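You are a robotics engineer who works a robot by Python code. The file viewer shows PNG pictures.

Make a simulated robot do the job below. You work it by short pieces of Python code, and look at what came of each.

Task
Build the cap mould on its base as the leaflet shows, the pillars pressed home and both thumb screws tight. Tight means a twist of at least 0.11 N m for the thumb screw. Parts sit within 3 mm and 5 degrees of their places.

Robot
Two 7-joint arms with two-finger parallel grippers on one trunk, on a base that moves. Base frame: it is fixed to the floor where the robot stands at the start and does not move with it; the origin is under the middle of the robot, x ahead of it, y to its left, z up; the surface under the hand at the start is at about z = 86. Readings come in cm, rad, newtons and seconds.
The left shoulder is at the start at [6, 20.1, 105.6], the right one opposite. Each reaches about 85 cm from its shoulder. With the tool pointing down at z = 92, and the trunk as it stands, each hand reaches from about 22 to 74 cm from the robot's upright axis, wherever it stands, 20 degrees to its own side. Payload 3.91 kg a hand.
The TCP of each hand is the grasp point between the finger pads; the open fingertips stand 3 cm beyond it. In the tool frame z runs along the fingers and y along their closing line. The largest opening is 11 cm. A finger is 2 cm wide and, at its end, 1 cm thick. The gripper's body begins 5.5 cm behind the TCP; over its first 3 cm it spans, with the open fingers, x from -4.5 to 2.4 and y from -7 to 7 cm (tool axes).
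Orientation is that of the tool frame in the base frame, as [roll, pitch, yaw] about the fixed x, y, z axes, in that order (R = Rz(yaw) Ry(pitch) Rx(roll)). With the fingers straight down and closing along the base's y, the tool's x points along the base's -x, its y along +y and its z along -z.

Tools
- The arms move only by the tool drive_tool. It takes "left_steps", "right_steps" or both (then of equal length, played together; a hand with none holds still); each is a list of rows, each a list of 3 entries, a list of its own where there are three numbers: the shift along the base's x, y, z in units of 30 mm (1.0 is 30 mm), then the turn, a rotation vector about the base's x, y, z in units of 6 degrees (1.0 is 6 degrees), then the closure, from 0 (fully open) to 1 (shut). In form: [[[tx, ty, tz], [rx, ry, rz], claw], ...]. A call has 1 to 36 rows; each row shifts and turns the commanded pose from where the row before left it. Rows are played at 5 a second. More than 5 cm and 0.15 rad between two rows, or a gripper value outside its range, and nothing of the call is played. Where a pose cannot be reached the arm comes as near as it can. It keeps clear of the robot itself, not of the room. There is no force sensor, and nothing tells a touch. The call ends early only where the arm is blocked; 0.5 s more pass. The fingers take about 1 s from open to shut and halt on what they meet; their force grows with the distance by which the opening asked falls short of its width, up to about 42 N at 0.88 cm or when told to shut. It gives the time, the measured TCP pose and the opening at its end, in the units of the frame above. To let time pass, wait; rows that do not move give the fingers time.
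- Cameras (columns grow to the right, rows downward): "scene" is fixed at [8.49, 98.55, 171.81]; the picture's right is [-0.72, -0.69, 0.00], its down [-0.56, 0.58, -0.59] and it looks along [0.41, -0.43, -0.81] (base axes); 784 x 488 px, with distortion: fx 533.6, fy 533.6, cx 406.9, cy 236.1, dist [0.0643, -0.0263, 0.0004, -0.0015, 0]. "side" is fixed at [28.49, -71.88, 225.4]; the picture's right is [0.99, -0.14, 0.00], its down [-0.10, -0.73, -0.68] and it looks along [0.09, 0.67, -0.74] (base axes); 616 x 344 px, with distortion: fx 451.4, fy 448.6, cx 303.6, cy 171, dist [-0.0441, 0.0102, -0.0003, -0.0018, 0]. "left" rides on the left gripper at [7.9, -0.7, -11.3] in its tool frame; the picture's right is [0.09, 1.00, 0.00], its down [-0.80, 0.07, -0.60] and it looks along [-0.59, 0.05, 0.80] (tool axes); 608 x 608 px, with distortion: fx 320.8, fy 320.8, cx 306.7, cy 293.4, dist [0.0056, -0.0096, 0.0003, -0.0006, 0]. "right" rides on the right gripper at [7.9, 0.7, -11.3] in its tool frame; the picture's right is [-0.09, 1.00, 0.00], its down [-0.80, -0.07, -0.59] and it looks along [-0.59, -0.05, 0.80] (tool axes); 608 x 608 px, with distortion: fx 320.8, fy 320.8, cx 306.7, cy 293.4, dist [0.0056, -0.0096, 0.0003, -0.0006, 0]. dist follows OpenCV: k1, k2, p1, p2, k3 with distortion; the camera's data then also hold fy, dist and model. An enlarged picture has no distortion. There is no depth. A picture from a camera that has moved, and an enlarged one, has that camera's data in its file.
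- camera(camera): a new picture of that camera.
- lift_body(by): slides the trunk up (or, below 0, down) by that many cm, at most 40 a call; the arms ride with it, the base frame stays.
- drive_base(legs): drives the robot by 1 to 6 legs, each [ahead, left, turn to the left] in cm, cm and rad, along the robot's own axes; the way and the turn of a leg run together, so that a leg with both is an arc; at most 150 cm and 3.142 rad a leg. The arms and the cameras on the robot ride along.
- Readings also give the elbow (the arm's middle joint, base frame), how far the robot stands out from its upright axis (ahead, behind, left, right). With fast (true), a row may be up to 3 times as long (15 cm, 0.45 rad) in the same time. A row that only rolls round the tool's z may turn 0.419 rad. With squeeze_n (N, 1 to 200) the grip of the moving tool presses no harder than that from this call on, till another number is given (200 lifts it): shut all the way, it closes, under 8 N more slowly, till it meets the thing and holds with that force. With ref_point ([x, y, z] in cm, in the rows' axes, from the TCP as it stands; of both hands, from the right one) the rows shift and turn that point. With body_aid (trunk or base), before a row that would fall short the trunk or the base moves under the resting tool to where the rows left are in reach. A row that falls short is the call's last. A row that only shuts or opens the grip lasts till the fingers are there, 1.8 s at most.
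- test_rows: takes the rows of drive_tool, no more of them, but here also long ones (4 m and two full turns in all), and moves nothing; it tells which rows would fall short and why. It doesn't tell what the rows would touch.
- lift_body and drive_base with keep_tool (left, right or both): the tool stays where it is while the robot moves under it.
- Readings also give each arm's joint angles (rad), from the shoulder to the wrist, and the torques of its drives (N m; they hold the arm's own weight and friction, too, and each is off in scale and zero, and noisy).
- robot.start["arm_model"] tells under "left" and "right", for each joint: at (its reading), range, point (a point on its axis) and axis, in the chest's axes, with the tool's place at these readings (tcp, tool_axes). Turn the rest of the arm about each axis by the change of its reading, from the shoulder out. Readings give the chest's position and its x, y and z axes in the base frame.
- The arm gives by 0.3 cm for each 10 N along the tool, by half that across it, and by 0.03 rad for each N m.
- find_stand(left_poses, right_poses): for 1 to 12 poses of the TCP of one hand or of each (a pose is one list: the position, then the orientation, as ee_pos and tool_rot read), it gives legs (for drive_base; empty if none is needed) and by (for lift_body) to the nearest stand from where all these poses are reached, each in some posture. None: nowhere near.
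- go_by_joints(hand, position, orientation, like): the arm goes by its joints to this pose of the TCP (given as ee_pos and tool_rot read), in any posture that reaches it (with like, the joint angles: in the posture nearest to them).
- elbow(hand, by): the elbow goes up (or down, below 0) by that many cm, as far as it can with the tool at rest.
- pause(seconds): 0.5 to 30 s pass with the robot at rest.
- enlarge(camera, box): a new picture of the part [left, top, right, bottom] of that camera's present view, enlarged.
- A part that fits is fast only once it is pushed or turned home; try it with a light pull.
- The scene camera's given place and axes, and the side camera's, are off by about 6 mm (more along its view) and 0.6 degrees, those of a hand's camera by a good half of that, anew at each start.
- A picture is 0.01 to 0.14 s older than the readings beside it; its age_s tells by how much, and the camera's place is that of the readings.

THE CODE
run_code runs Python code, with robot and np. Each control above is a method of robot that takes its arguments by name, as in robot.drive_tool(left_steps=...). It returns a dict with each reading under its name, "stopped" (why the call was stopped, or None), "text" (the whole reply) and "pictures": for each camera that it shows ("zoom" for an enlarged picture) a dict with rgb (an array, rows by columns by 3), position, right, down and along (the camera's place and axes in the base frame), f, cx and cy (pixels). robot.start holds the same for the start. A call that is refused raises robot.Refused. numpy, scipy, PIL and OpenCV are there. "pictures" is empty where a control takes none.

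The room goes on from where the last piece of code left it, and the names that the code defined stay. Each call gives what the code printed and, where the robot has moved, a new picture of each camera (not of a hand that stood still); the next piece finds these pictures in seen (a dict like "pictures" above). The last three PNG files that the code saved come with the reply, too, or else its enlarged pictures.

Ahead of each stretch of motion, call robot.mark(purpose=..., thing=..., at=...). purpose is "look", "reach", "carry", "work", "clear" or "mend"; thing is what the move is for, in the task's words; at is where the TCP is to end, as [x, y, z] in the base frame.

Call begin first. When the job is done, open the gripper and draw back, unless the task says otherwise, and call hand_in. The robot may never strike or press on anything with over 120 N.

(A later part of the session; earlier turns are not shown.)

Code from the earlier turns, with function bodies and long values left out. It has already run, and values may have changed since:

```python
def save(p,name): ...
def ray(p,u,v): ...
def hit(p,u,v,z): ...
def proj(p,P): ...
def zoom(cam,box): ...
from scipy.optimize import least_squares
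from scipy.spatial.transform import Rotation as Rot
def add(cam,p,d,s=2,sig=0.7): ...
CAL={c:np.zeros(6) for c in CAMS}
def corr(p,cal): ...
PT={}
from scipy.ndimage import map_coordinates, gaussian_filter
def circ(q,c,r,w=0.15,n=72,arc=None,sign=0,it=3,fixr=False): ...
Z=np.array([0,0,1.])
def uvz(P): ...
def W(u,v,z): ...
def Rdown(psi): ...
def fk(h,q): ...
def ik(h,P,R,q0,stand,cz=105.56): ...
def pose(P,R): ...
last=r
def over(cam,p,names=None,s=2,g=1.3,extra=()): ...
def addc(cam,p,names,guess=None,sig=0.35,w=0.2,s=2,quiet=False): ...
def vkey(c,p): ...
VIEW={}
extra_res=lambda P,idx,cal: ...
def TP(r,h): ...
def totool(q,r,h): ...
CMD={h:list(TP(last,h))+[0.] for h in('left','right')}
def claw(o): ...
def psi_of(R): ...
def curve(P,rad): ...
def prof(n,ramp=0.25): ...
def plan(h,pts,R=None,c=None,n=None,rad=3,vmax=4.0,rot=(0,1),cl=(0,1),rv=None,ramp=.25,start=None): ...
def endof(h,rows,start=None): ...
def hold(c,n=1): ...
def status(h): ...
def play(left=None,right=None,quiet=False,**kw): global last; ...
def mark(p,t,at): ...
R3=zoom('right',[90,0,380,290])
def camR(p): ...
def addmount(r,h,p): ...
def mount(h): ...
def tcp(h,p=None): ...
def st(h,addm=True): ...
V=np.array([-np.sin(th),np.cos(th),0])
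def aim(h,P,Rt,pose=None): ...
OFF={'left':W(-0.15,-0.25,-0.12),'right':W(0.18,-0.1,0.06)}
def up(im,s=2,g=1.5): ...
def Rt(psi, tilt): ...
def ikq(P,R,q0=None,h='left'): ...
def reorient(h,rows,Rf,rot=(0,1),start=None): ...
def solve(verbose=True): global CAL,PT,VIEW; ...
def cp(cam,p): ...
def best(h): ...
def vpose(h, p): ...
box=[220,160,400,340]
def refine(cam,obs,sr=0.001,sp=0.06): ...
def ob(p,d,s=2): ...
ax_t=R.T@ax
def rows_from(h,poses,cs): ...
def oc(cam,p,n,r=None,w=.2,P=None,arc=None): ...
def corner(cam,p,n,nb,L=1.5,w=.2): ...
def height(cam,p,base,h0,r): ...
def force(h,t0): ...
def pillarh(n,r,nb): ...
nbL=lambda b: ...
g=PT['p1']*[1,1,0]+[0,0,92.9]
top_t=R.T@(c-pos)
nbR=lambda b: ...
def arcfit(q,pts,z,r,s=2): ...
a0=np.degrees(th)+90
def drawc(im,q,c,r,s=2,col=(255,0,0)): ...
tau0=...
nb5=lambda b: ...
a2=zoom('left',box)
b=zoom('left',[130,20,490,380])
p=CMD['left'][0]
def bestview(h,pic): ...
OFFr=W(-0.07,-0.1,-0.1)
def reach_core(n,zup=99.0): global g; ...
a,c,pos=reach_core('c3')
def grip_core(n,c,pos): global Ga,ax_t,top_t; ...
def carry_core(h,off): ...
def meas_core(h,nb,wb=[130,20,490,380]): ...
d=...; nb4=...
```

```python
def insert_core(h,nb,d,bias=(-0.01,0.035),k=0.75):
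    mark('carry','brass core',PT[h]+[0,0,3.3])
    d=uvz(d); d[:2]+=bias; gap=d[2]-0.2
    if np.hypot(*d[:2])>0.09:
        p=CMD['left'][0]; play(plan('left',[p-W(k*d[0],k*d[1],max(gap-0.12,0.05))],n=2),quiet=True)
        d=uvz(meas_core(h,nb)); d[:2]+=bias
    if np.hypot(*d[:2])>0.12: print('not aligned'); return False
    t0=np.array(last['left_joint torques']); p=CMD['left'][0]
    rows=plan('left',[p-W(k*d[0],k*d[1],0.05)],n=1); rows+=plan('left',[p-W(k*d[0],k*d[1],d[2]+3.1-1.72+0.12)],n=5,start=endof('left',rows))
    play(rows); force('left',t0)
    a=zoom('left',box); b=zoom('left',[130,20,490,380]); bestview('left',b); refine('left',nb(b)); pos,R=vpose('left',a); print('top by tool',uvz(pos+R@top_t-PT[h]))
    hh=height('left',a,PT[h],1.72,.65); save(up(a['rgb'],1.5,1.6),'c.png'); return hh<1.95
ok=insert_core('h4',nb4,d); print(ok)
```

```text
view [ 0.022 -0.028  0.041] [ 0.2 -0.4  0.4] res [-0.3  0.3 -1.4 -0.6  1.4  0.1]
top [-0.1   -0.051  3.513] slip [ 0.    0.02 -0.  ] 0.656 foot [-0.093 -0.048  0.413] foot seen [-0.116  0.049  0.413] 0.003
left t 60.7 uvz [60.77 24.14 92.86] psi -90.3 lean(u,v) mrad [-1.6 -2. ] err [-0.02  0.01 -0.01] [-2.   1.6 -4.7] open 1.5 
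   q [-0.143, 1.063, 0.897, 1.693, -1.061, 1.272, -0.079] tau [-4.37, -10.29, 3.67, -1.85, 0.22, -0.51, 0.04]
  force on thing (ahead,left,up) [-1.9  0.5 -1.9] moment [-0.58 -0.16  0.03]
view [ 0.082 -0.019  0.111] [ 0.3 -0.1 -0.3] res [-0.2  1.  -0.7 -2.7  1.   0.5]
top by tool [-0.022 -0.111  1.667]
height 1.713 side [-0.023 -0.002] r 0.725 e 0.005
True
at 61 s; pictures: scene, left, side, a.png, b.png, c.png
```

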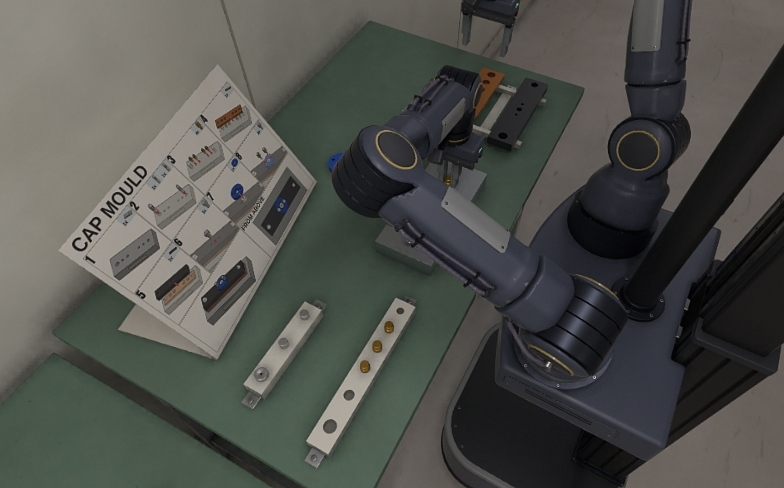

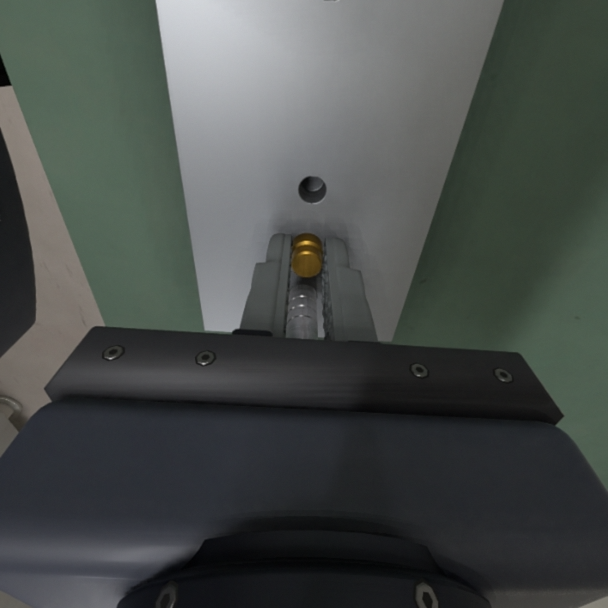

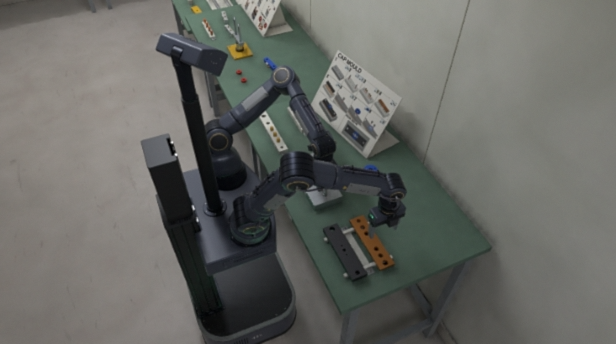

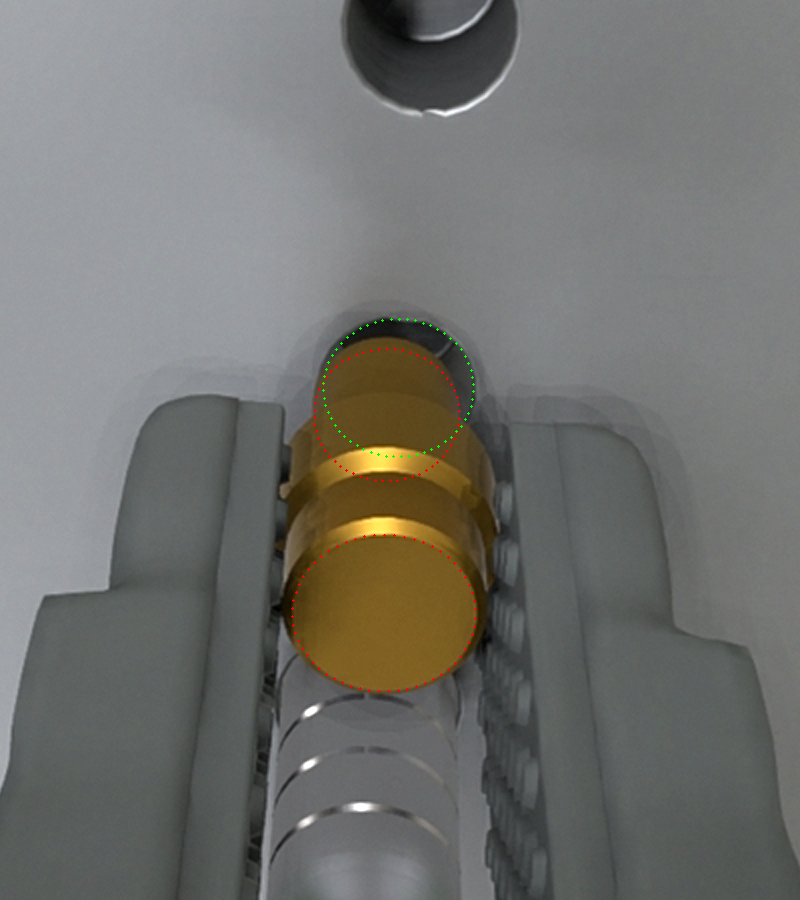

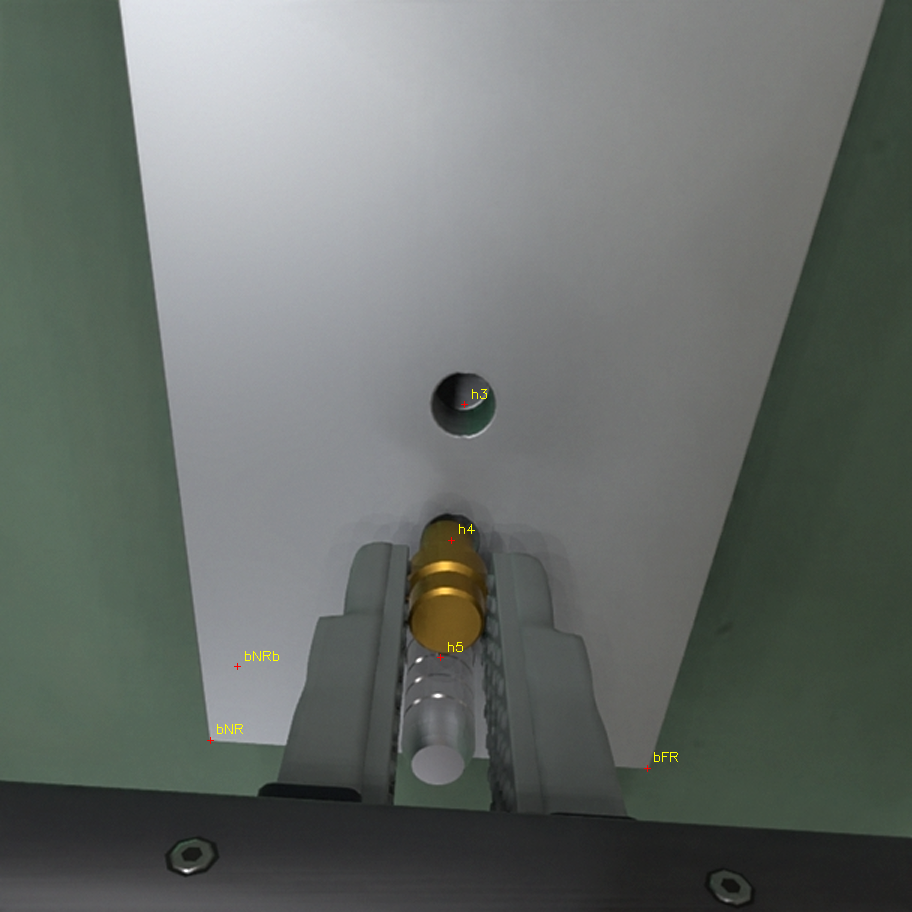

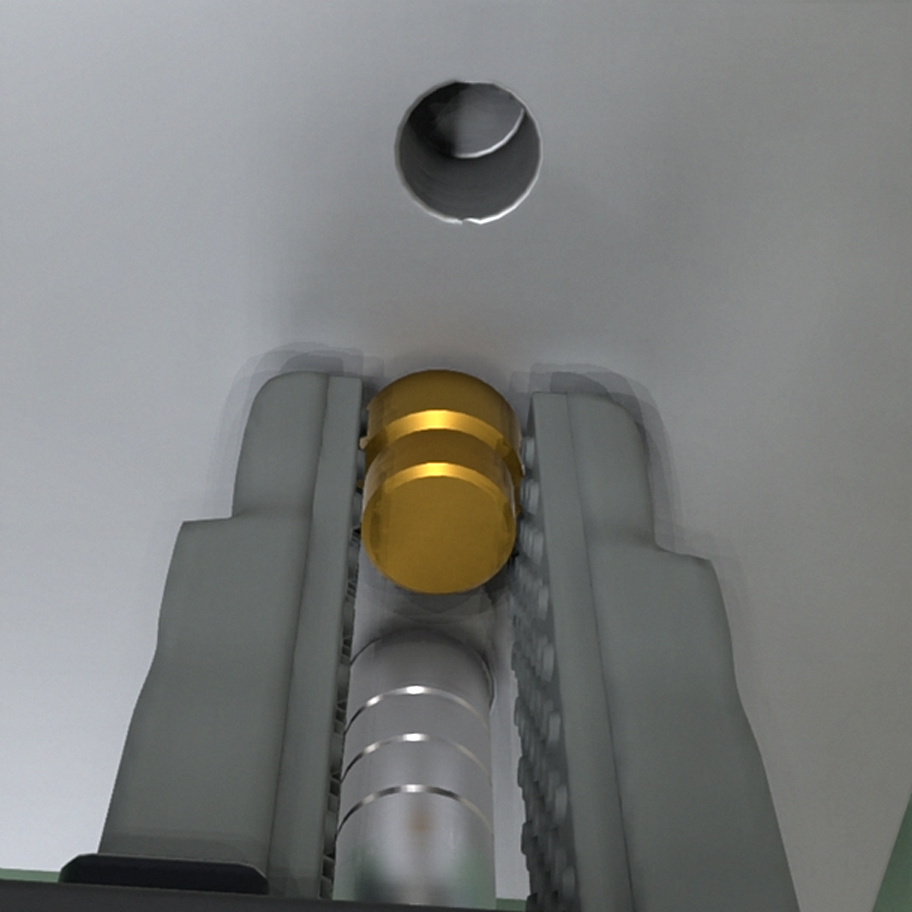

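```python
def release(thing,op=3.0,dz=0):
    mark('clear',thing,best('left')[0]); p=CMD['left'][0]
    play((plan('left',[p+[0,0,dz]],n=1) if dz else [])+hold(claw(op)),quiet=True)
def tail(h,rows,d,n=2):  # slow last bit
    s=endof(h,rows); return rows+plan(h,[s[0]+d],n=n,start=s)
def reach_core(n,zup=99.0,zg=91.25,thing='brass core',op=3.0,r=.65,off=None):
    global g
    g=PT[n]*[1,1,0]+[0,0,zg]; t=g-(OFFr if off is None else off); p=CMD['left'][0]
    mark('reach',thing,g)
    play(tail('left',plan('left',[p*[1,1,0]+[0,0,zup],t*[1,1,0]+[0,0,zup],t+[0,0,.5]],Rdown(-90),claw(op),rad=[(3,3.5),(5,5)]),-.5*Z)); st('left')
    a=zoom('left',box); bestview('left',a); pos,R=vpose('left',a); c,rr,e=circ(cp('left',a),PT[n],r,w=.25); print('top in tool',R.T@(c-pos),rr,e,'part-tcp',uvz(c-pos)); return a,c,pos
def carry_core(h,off):
    hv=PT[h]+[0,0,0.5+3.2+top_t[2]]-Rdown(-90)@(top_t*[1,1,0])-0.07*V; t=hv-off; p=CMD['left'][0]
    mark('carry','brass core',hv)
    play(tail('left',plan('left',[p*[1,1,0]+[0,0,100],t*[1,1,0]+[0,0,100],t+[0,0,.5]],rad=[(5,6),(4,3.5)],vmax=3.6),-.5*Z)); st('left')
def edge(cam,p,n,m,s0,s1,w=.2):
    """two points on the base's edge n->m"""
    q=cp(cam,p); im=gaussian_filter(q['rgb'].astype(float),(0.8,0.8,0)); P=PT[n]; d=PT[m]-P; d[2]=0; d/=np.linalg.norm(d); nn=np.cross(Z,d); o=[]
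    for sm in (s0,s1):
        s=np.linspace(sm-.7,sm+.7,15); t=np.linspace(-w,w,81); uv=proj(q,P+s[:,None,None]*d+t[None,:,None]*nn)
        v=np.stack([map_coordinates(im[...,j],[uv[...,1],uv[...,0]],order=1,mode='nearest') for j in range(3)],-1)
        g=np.linalg.norm(np.gradient(v,axis=1),axis=-1); X=P+sm*d; u,v=proj(q,X+nn*np.median(t[g[:,2:-2].argmax(1)+2])); o.append((p,X,u,v,d))
    return o
def refine(cam,obs,sr=0.001,sp=0.06):
    def f(x):
        r=[]
        for o in obs:
            p,P,u,v=o[:4]; q=corr(p,CAL[cam]+x); e=(proj(q,P)-[u,v])/0.5*900/max(p['f'],900)
            if len(o)>4:
                t=proj(q,P+o[4]*.1)-proj(q,P); t/=np.linalg.norm(t); r.append(e[0]*t[1]-e[1]*t[0])
            else: r+=list(e)
        return np.r_[r,x[:3]/sp,x[3:]/sr]
    s=least_squares(f,np.zeros(6),x_scale=[.05]*3+[.001]*3,loss='soft_l1',f_scale=2); VIEW[vkey(cam,obs[0][0])]=s.x
    print('view',s.x[:3].round(3),(s.x[3:]*1e3).round(1),'res',f(s.x)[:-6].round(1))
release('brass core',dz=-0.1)
OFFr=W(-0.2,-0.1,0.05)
a,c,pos=reach_core('c2')
if np.hypot(*(c-pos)[:2])<0.4 and grip_core('c2',c,pos):
    carry_core('h3',W(-0.02,0.03,-0.02))
    nb3=lambda b:oc('left',b,'h2',r=.64)+edge('left',b,'bNR','bNL',7,15)+edge('left',b,'bFR','bFL',7,15)
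    d=meas_core('h3',nb3,[110,10,510,410])
```

```text
left t 65.8 uvz [55.83 57.87 91.19] psi -90.3 lean(u,v) mrad [ 0.4 -2. ] err [-0.15 -0.05 -0.01] [-2.  -0.4 -4.7] open 3.03 
   q [1.129, 0.552, 1.23, 2.258, -1.066, 1.054, -0.771] tau [-2.03, -8.18, 2.78, -2.42, 0.0, 0.04, -0.02]
  by cam [55.915 57.9   91.18 ] psi -90.18 lean [-1.3 -2.1] err [-0.067 -0.018 -0.02 ]
top in tool [-0.105 -0.073  1.504] 0.6544617872085265 0.0018272790391483662 part-tcp [-0.074 -0.108 -1.504]
left t 66.7 uvz [55.77 57.72 91.14] psi -90.3 lean(u,v) mrad [-1.6 -2. ] err [-0.14 -0.09 -0.07] [-2.   1.6 -4.7] open 1.54 
   q [1.122, 0.55, 1.23, 2.26, -1.063, 1.054, -0.766] tau [-1.89, -7.86, 2.74, -2.37, -0.02, 0.1, -0.02]
  by cam [55.824 57.671 91.091] psi -90.24 lean [-2.7 -2. ] err [-0.083 -0.138 -0.124]
top in tool [0.168 0.022 1.434] 0.6478818113544551 0.002632898565395614
left t 70.7 uvz [60.72 26.83 94.81] psi -90.3 lean(u,v) mrad [-1.6  0. ] err [-0.04 -0.17  0.11] [ 0.   1.6 -4.7] open 1.54 
   q [-0.077, 0.983, 0.932, 1.745, -1.019, 1.292, -0.117] tau [-4.29, -10.4, 3.72, -3.07, -0.11, -0.03, -0.03]
  by cam [60.683 26.864 94.656] psi -90.17 lean [-2.1  0.7] err [-0.085 -0.133 -0.046]
view [ 0.007  0.099 -0.012] [-0.2 -0.5  0.4] res [ 2.2  0.3  0.3  0.9  0.8 -0. ]
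top [-0.064 -0.31   3.744] slip [-0.003 -0.004  0.   ] 0.65 foot [-0.065 -0.303  0.644] foot seen [-0.069 -0.226  0.644] 0.003
at 71 s; pictures: scene, left, side, a.png, b.png
```

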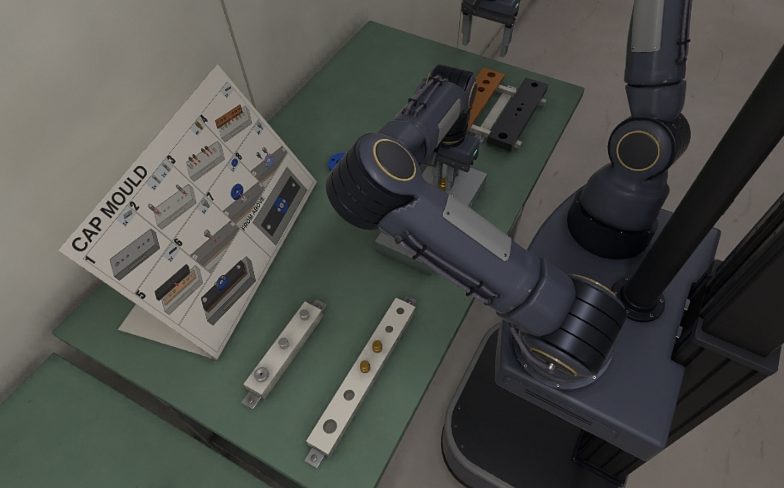

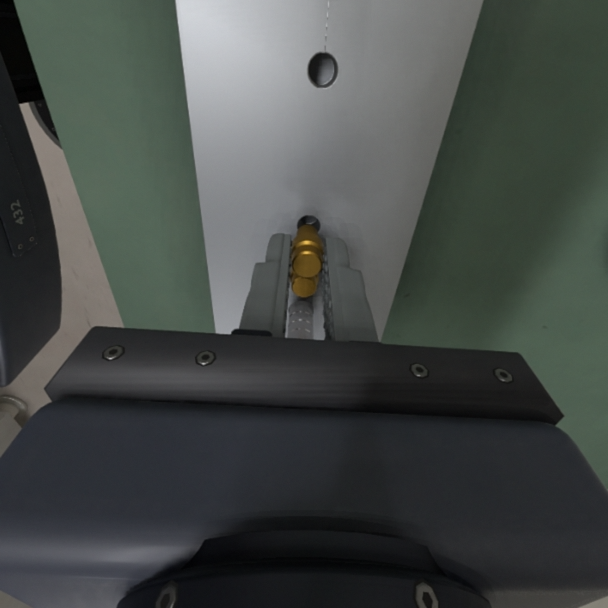

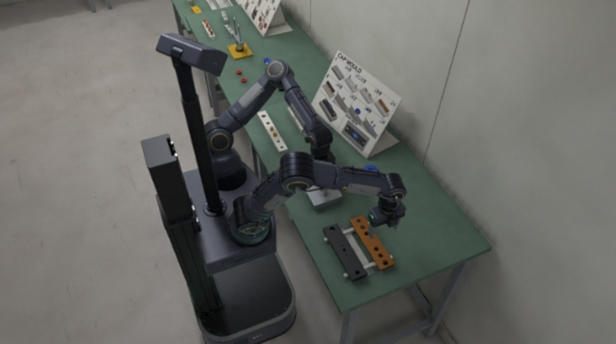

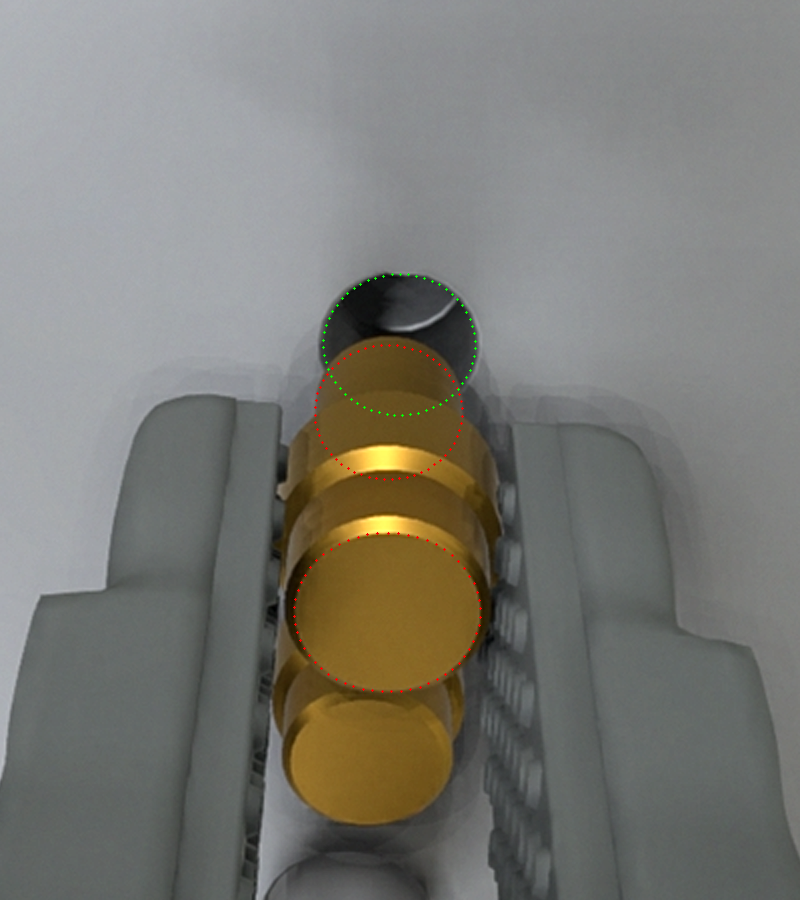

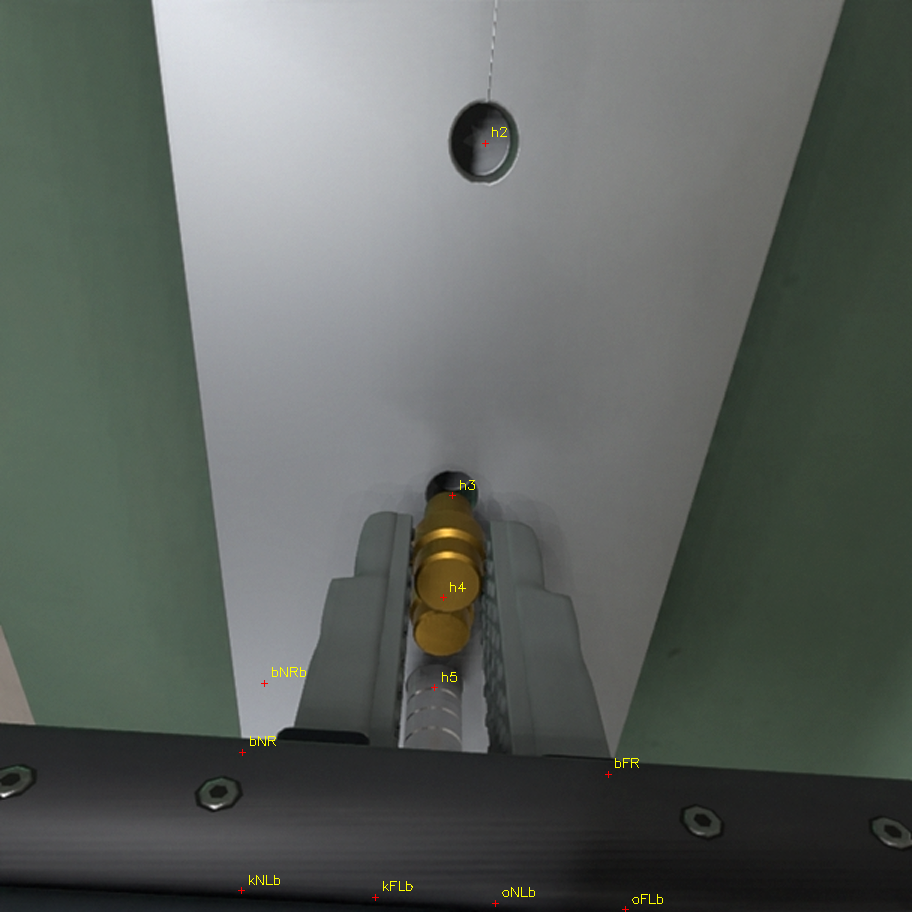

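```python
def meas_core(h,nb,wb=[110,10,510,410]):
    a=zoom('left',box); b=zoom('left',wb); bestview('left',b); refine('left',nb(b))
    pos,R=vpose('left',a); q=cp('left',a); c,rr,e=circ(q,pos+R@top_t,.65,w=.06); ft=c+3.1*R@ax_t
    f_,_,e2=circ(q,ft-0.15*Z,.6,w=.1,arc=(a0-50,a0+50),fixr=True)
    print('top',uvz(c-PT[h]),'slip',uvz(c-pos-R@top_t),round(rr,3),'foot',uvz(ft-PT[h]),'foot seen',uvz(f_-PT[h]),round(e2,3))
    im=up(a['rgb'],2,1.6); drawc(im,q,ft-0.15*Z,.6); drawc(im,q,PT[h],.63,col=(0,255,0)); drawc(im,q,c,.65); save(im[100:1000,200:1000],'a.png')
    return ft-PT[h]
def insert_core(h,nb,d,bias=(0,0.02),k=0.9):
    mark('carry','brass core',PT[h]+[0,0,3.2])
    d=uvz(d); d[:2]+=bias; gap=d[2]-0.2
    if np.hypot(*d[:2])>0.09:
        p=CMD['left'][0]; play(plan('left',[p-W(k*d[0],k*d[1],max(gap-0.15,0.05))],n=2),quiet=True)
        d=uvz(meas_core(h,nb)); d[:2]+=bias
    if np.hypot(*d[:2])>0.13: print('not aligned'); return False
    t0=np.array(last['left_joint torques']); p=CMD['left'][0]
    rows=plan('left',[p-W(k*d[0],k*d[1],0.05)],n=1); rows+=plan('left',[p-W(k*d[0],k*d[1],d[2]+3.1-1.72+0.2)],n=5,start=endof('left',rows))
    play(rows); force('left',t0)
    a=zoom('left',box); pos,R=best('left'); e=uvz(pos+R@top_t-PT[h]); print('top by tool',e)
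    save(up(a['rgb'],1.2,1.6),'c.png'); return e[2]<1.95
def grip_core(n,c,pos):
    global top_t,ax_t,Ga
    d=c-pos; d[2]=91.2-pos[2]; p=CMD['left'][0]
    mark('reach','brass core',pos+d)
    play(plan('left',[p+d*0.8],c=claw(2.6),n=1)+hold(1.0)); st('left')
    Ga=zoom('left',box); bestview('left',Ga); pos,R=vpose('left',Ga); q=cp('left',Ga); c,rr,e=circ(q,c*[1,1,0]+[0,0,PT[n][2]],.65,w=.15); c,rr,e=circ(q,c,.65,w=.05)
    k=1+np.clip(0.65/rr-1,-.015,.015)*0.6; c=q['position']+(c-q['position'])*k
    top_t=R.T@(c-pos); ax_t=R.T@-Z; print('top in tool',top_t,rr,e)
    return last['left_opening']>1.3
ok=insert_core('h3',nb3,d); print(ok)
if ok:
    release('brass core',dz=0.1)
    OFFr=W(-0.13,-0.05,0.0)
    a,c,pos=reach_core('c1')
    if np.hypot(*(c-pos)[:2])<0.4 and grip_core('c1',c,pos):
        carry_core('h2',W(-0.08,-0.17,0.0))
        nb2=lambda b:oc('left',b,'h1',r=.64)+corner('left',b,'bNL',['bFL','bNR'])+corner('left',b,'bFL',['bNL','bFR'])+edge('left',b,'bNL','bNR',5,12)+edge('left',b,'bFL','bFR',5,12)
        b=zoom('left',[110,10,510,410]); save(over('left',b,s=1.5),'b.png')
```

```text
view [-0.02   0.029 -0.049] [ 0.  -0.5  0.2] res [1.7 0.1 0.3 0.8 0.5 0.1]
top [ 0.065 -0.033  3.305] slip [-0.011 -0.018  0.   ] 0.662 foot [ 0.067 -0.027  0.205] foot seen [0.106 0.016 0.055] 0.014
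left t 72.7 uvz [60.72 27.23 92.75] psi -90.3 lean(u,v) mrad [ 0.4 -2. ] err [-0.04 -0.02  0.13] [-2.  -0.4 -4.7] open 1.54 
   q [-0.068, 1.005, 0.899, 1.773, -1.056, 1.243, -0.105] tau [-3.77, -8.5, 2.45, -0.83, 0.37, 0.32, 0.05]
  force on thing (ahead,left,up) [-3.4  0.7 -5.2] moment [ 0.16 -0.29  0.1 ]
top by tool [-0.077  0.096  1.784]
True
left t 77.6 uvz [55.64 61.94 91.26] psi -90.1 lean(u,v) mrad [ 0.6 -3. ] err [-0.25  0.09  0.01] [-3.  -0.6 -1.7] open 3.02 
   q [1.293, 0.517, 1.26, 2.231, -1.044, 1.031, -0.939] tau [-2.11, -7.82, 2.72, -2.6, -0.09, -0.03, 0.02]
  by cam [55.548 61.964 91.113] psi -89.99 lean [ 0.3 -1.7] err [-0.347  0.114 -0.137]
top in tool [-0.056  0.119  1.505] 0.6521227972457984 0.002033020685729914 part-tcp [ 0.12  -0.06  -1.505]
left t 78.5 uvz [55.77 61.88 91.27] psi -90.1 lean(u,v) mrad [ 0.6 -3. ] err [-0.22  0.08  0.01] [-3.  -0.6 -1.7] open 1.53 
   q [1.292, 0.518, 1.26, 2.225, -1.044, 1.035, -0.941] tau [-1.92, -8.01, 2.77, -2.4, -0.02, 0.07, -0.01]
  by cam [55.714 61.874 91.169] psi -90.07 lean [ 0.  -3.4] err [-0.276  0.072 -0.092]
top in tool [-0.039  0.017  1.519] 0.6516413995682827 0.0023490371665824683
left t 82.0 uvz [60.56 34.63 94.84] psi -90.1 lean(u,v) mrad [ 0.6 -3. ] err [-0.28  0.03  0.07] [-3.  -0.6 -1.7] open 1.53 
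   q [0.145, 0.84, 0.97, 1.916, -1.002, 1.236, -0.218] tau [-3.45, -9.58, 3.49, -2.72, -0.06, -0.06, 0.02]
  by cam [60.606 34.609 94.779] psi -90.12 lean [-0.7 -0.7] err [-0.235  0.009  0.013]
at 82 s; pictures: scene, left, side, a.png, c.png, b.png
```

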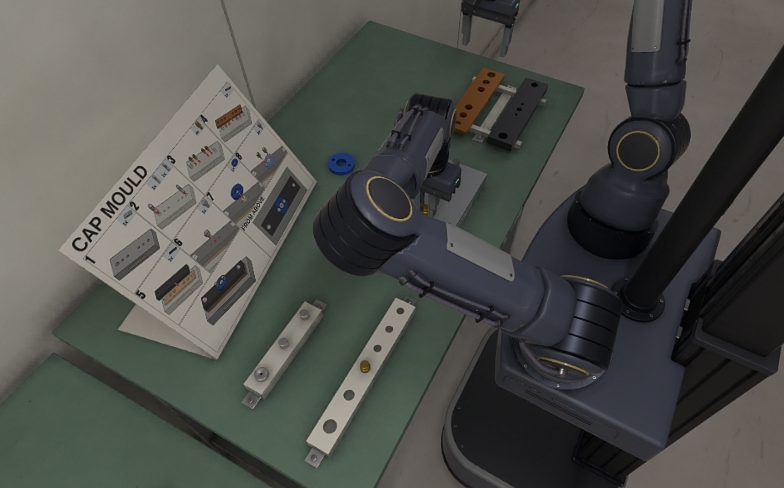

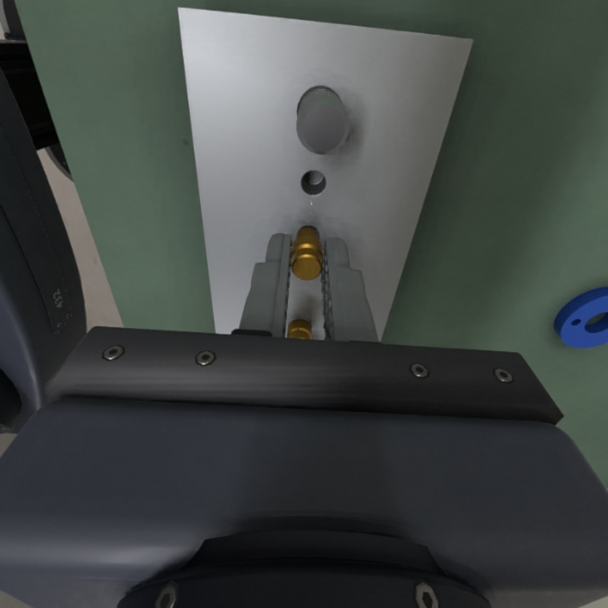

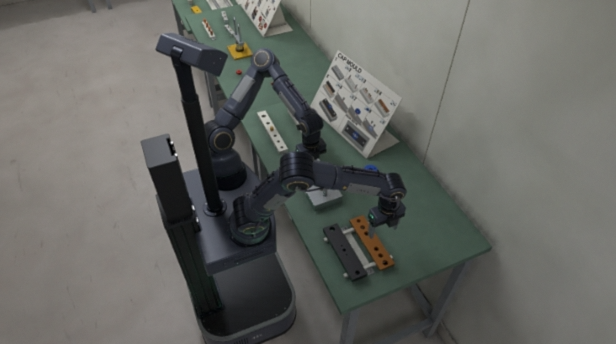

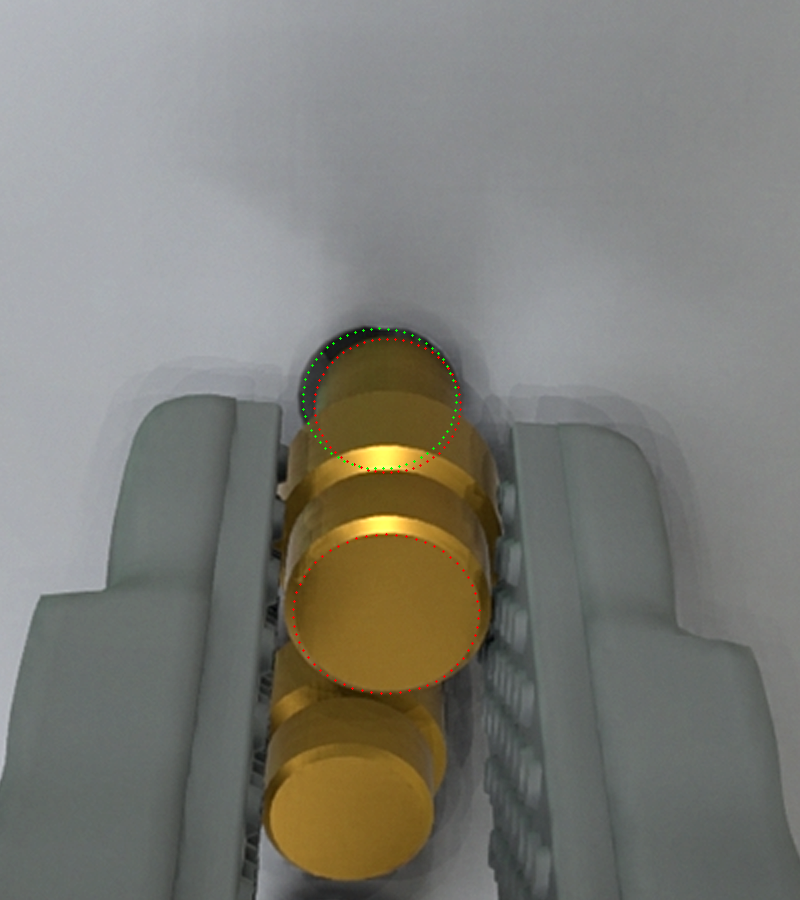

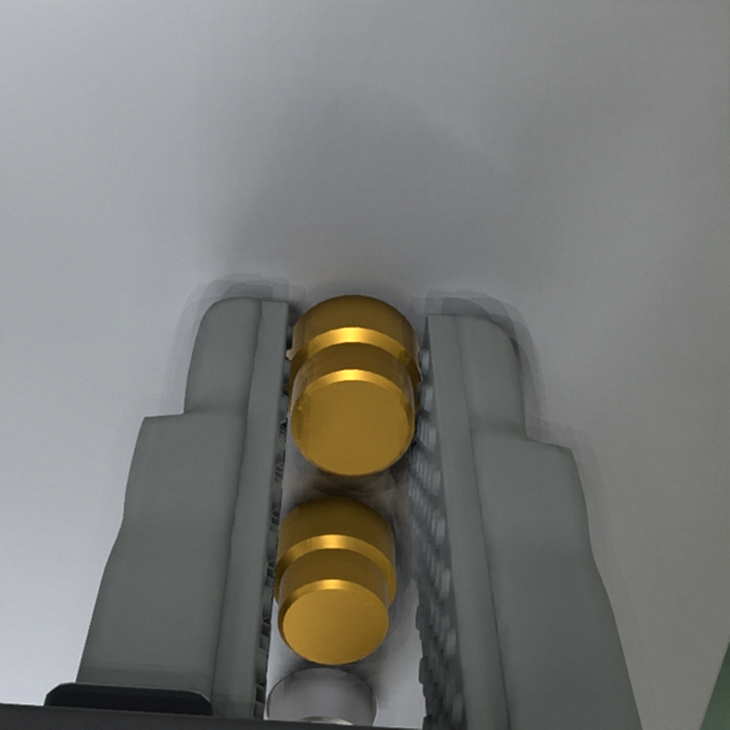

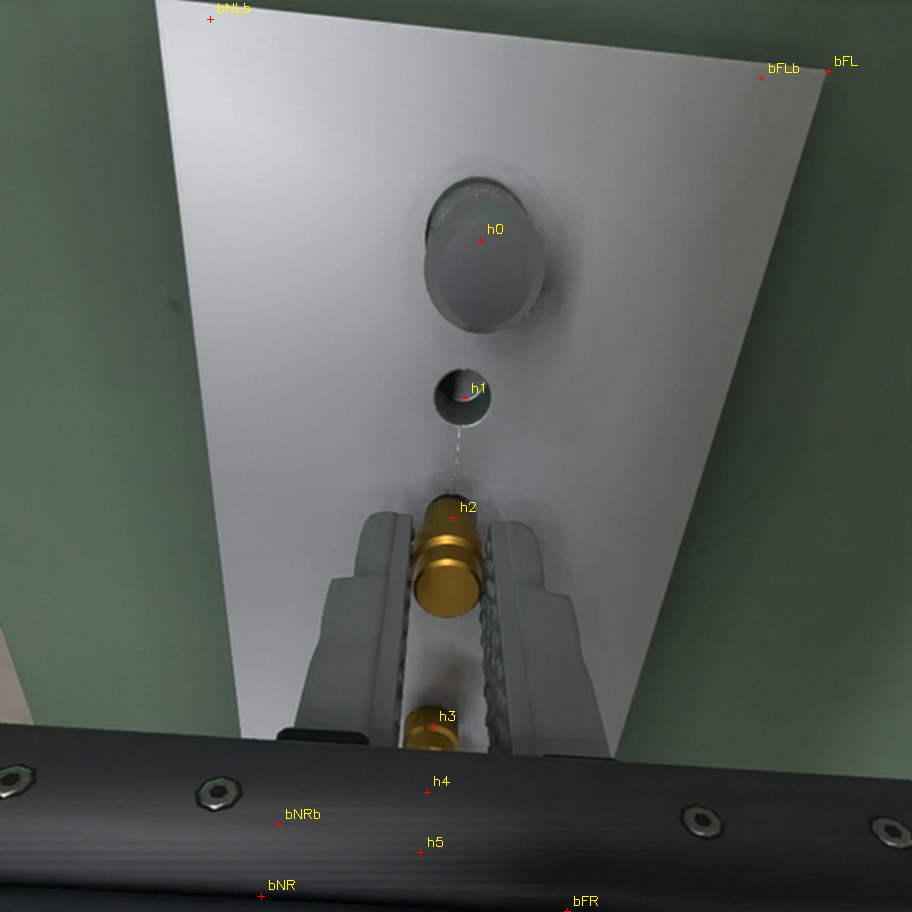

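```python
nb2=lambda b:oc('left',b,'h1',r=.64)+corner('left',b,'bFL',['bNL','bFR'])+edge('left',b,'bNL','bNR',3,12)+edge('left',b,'bFL','bFR',5,12)
d=meas_core('h2',nb2)
ok=insert_core('h2',nb2,d,k=0.75); print(ok)
if ok:
    release('brass core',dz=0.1)
    OFFr=W(-0.2,0.03,-0.03)
    a,c,pos=reach_core('c0')
    if np.hypot(*(c-pos)[:2])<0.4 and grip_core('c0',c,pos):
        carry_core('h1',W(-0.2,-0.08,0.03))
        nb1=lambda b:corner('left',b,'bNL',['bFL','bNR'])+corner('left',b,'bFL',['bNL','bFR'])+edge('left',b,'bNL','bNR',5,11)+edge('left',b,'bFL','bFR',5,11)
        d=meas_core('h1',nb1)
```

```text
view [0.037 0.002 0.04 ] [-0.2  0.  -0. ] res [ 1.3  0.3 -0.3 -0.1  0.2 -0.5 -0.2 -0.2]
top [-0.117  0.059  3.683] slip [-0.    -0.025  0.   ] 0.666 foot [-0.12   0.067  0.583] foot seen [-0.113  0.102  0.433] 0.003
view [0.012 0.011 0.036] [ 0.1  0.  -0.2] res [ 1.5  0.2  0.1  0.1 -0.7  0.5 -0.6 -0.5]
top [-0.034 -0.084  3.405] slip [-0.002 -0.025  0.   ] 0.669 foot [-0.033 -0.081  0.305] foot seen [-0.025 -0.05   0.155] 0.003
left t 84.5 uvz [60.78 34.53 92.79] psi -90.1 lean(u,v) mrad [ 0.6 -3. ] err [-0.18 -0.05  0.14] [-3.  -0.6 -1.7] open 1.53 
   q [0.136, 0.876, 0.929, 1.927, -1.045, 1.194, -0.199] tau [-3.9, -8.61, 2.63, -1.64, -0.02, -0.13, 0.05]
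  force on thing (ahead,left,up) [-2.4 -2.3 -6.3] moment [ 0.22 -0.62  0.1 ]
top by tool [ 0.067 -0.017  1.718]
True
left t 88.9 uvz [55.75 65.82 91.27] psi -90.1 lean(u,v) mrad [ 0.6 -3. ] err [-0.2   0.   -0.01] [-3.  -0.6 -1.7] open 3.06 
   q [1.408, 0.485, 1.251, 2.171, -1.005, 1.014, -1.117] tau [-2.15, -7.91, 2.57, -2.5, -0.13, -0.04, 0.05]
  by cam [55.793 65.889 91.313] psi -90.01 lean [-1.7 -0.3] err [-0.161  0.074  0.033]
top in tool [ 0.037 -0.04   1.611] 0.6471238331555051 0.003212205647811328 part-tcp [-0.041  0.035 -1.611]
left t 89.8 uvz [55.74 65.91 91.24] psi -89.9 lean(u,v) mrad [-3.6 -2. ] err [-0.18  0.07  0.03] [-2.   3.6  1.3] open 1.54 
   q [1.403, 0.489, 1.246, 2.171, -1.009, 1.014, -1.114] tau [-1.9, -8.52, 2.86, -2.63, -0.02, 0.06, 0.01]
  by cam [55.846 65.756 91.274] psi -90.01 lean [-2.1 -1.9] err [-0.075 -0.087  0.067]
top in tool [-0.035  0.023  1.531] 0.6537794228076365 0.002490434369363026
left t 93.7 uvz [60.95 37.5  94.61] psi -89.9 lean(u,v) mrad [-3.6 -2. ] err [-0.01 -0.01 -0.14] [-2.   3.6  1.3] open 1.54 
   q [0.229, 0.789, 0.974, 1.953, -0.99, 1.215, -0.286] tau [-3.73, -9.85, 3.54, -2.59, 0.02, -0.01, 0.04]
  by cam [61.032 37.505 94.611] psi -89.98 lean [-4.6 -1.7] err [ 0.081 -0.004 -0.14 ]
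view [-0.079  0.042  0.046] [-0.3 -0.7  0.3] res [ 0.1  0.   0.1  0.2  0.7 -1.  -0.1 -0.4]
top [ 0.195 -0.089  3.52 ] slip [ 0.004 -0.021 -0.   ] 0.665 foot [ 0.189 -0.089  0.42 ] foot seen [ 0.184 -0.052  0.27 ] 0.003
at 94 s; pictures: scene, left, side, c.png, a.png
```

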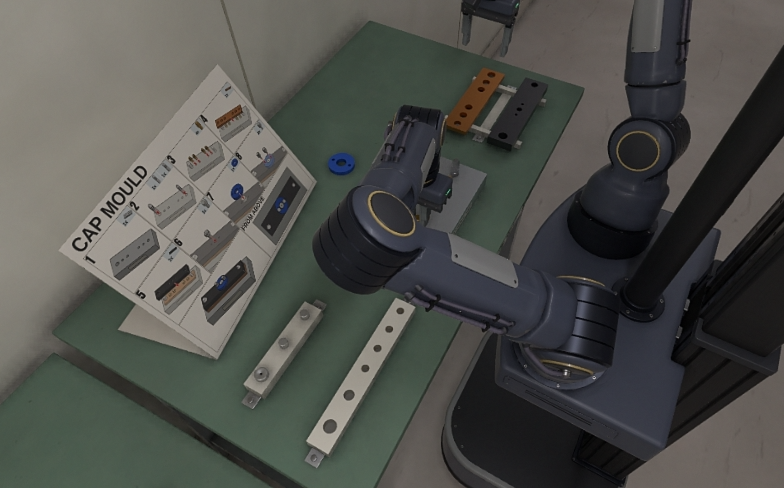

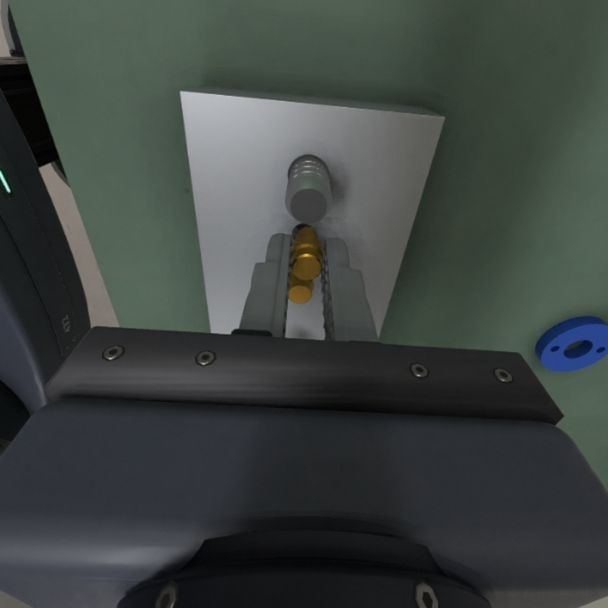

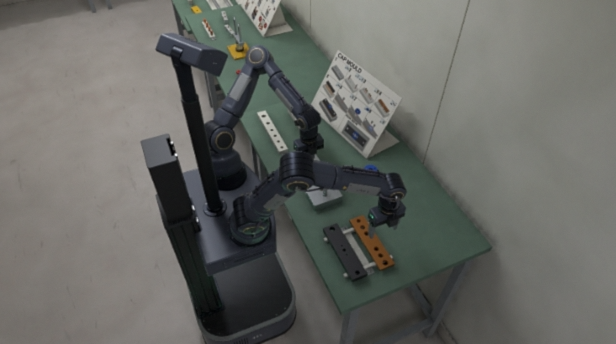

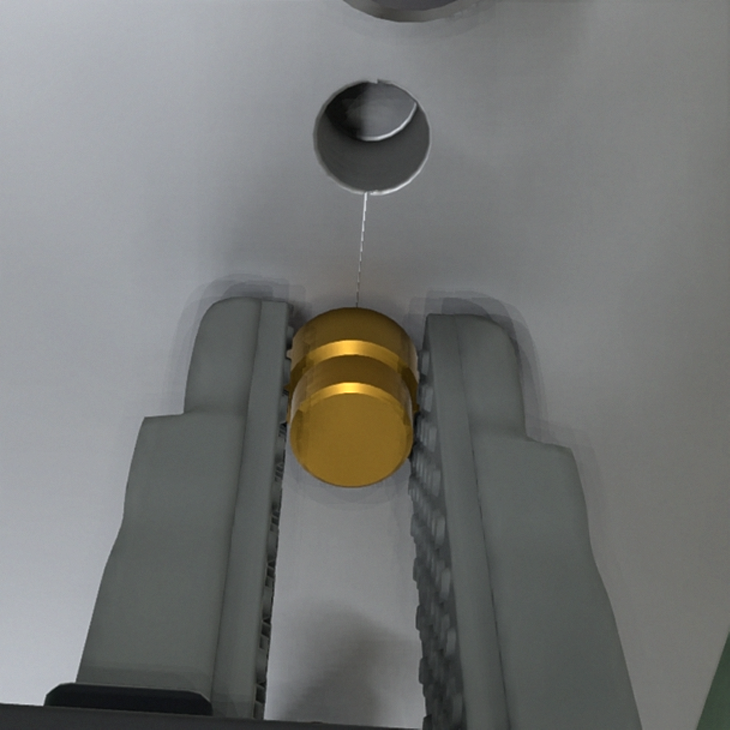

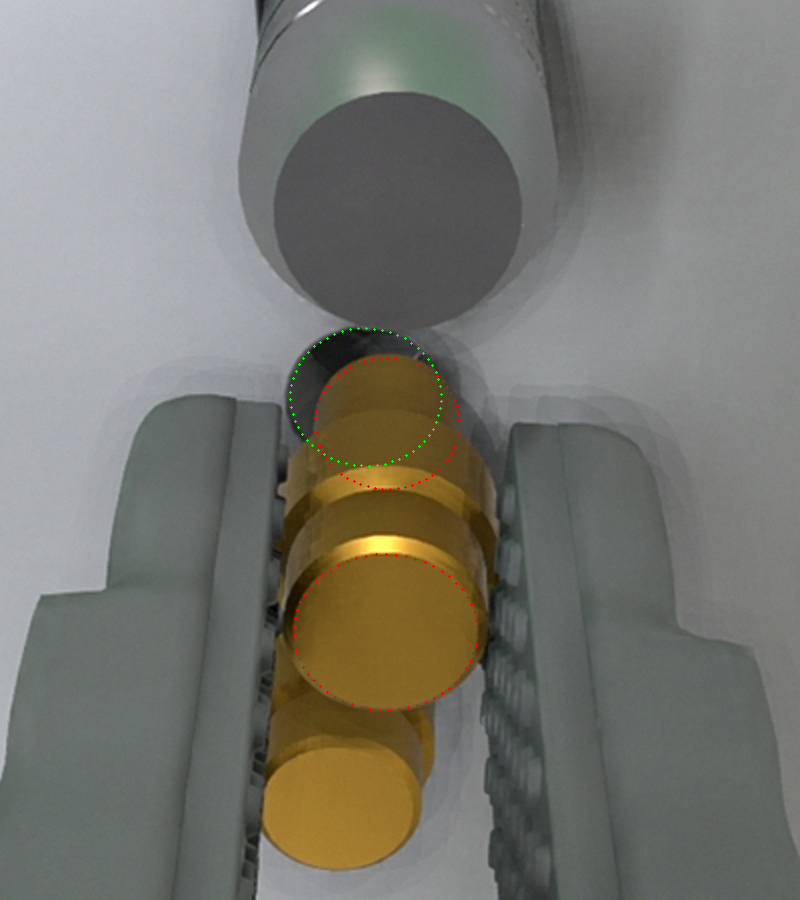

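```python
ok=insert_core('h1',nb1,d,k=0.75); print(ok)
if ok:
    release('brass core',dz=0.1)
    oC=(PT['o0']+PT['o5'])/2; g=oC*[1,1,0]+[0,0,90.6]
    ps=vpose('right',R3); pr,_=best('right'); print(uvz(ps[0]),uvz(pr))
    OFF['right']=W(0.12,-0.08,0.06)
    t=g-OFF['right']; tl=PT['sp']*[1,1,0]+[0,0,96.5]-W(-0.2,0,0); p=CMD['left'][0]
    rl=plan('left',[p*[1,1,0]+[0,0,100],tl+[0,0,3.5],tl],Rdown(-90),claw(3.6),rad=[(3,3.5),(6,3.5)])
    rr=tail('right',plan('right',[t+[0,0,6],t+[0,0,.5]],Rdown(-90),rad=4,n=len(rl)-2),-.5*Z)
    mark('reach','orange plate',g); play(rl,rr); st('right'); st('left'); print(uvz(g))
    a=zoom('right',[150,0,470,320]); bestview('right',a); save(over('right',a),'b.png')
    Z5=zoom('scene',[365,148,500,282]); save(over('scene',Z5,names=[]),'a.png')
```

```text
view [-0.016  0.054  0.111] [-0.2 -0.  -0.2] res [-0.   0.5  0.2 -0.2  0.2  0.1 -0.2 -0.4]
top [-0.038  0.004  3.436] slip [-0.003 -0.024 -0.   ] 0.668 foot [-0.039  0.004  0.336] foot seen [-0.035  0.045  0.186] 0.006
left t 96.0 uvz [60.81 37.54 92.86] psi -90.0 lean(u,v) mrad [-3.6 -2. ] err [-0.03 -0.    0.09] [-2.   3.6 -0.7] open 1.54 
   q [0.223, 0.819, 0.935, 1.976, -1.03, 1.173, -0.262] tau [-3.44, -9.84, 3.17, -2.56, -0.04, 0.33, 0.01]
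  force on thing (ahead,left,up) [-0.9  1.7  2.1] moment [ 0.03 -0.   -0.01]
top by tool [0.087 0.038 1.756]
True
[ 68.074  -7.985 102.067] [ 67.969  -8.051 102.07 ]
left t 100.5 uvz [69.85 74.86 96.56] psi -90.2 lean(u,v) mrad [-3.6 -6. ] err [-0.12 -0.    0.06] [-6.   3.6 -3.7] open 3.65 
   q [1.072, 0.681, 1.058, 1.494, -0.955, 1.349, -1.438] tau [-3.16, -12.47, 3.79, -2.92, -0.03, 0.02, 0.02]
right t 100.5 uvz [67.04 -4.32 90.62] psi -90.1 lean(u,v) mrad [ 0.6 -2. ] err [-0.11 -0.25  0.08] [-2.  -0.6 -1.7] open 8.01 
   q [0.194, 0.499, -0.185, 1.731, -0.33, 0.822, 1.424] tau [-3.38, -12.3, 2.07, -5.59, 0.12, -0.24, 0.04]
  by cam [67.051 -4.186 90.813] psi -90.10 lean [ 1.1 -1.2] err [-0.098 -0.114  0.273]
  by cam [69.725 74.871 96.434] psi -90.25 lean [-2.3 -7.2] err [-0.25   0.006 -0.066]
[67.269 -4.152 90.6  ]
at 101 s; pictures: scene, right, left, side, c.png, b.png, a.png
```

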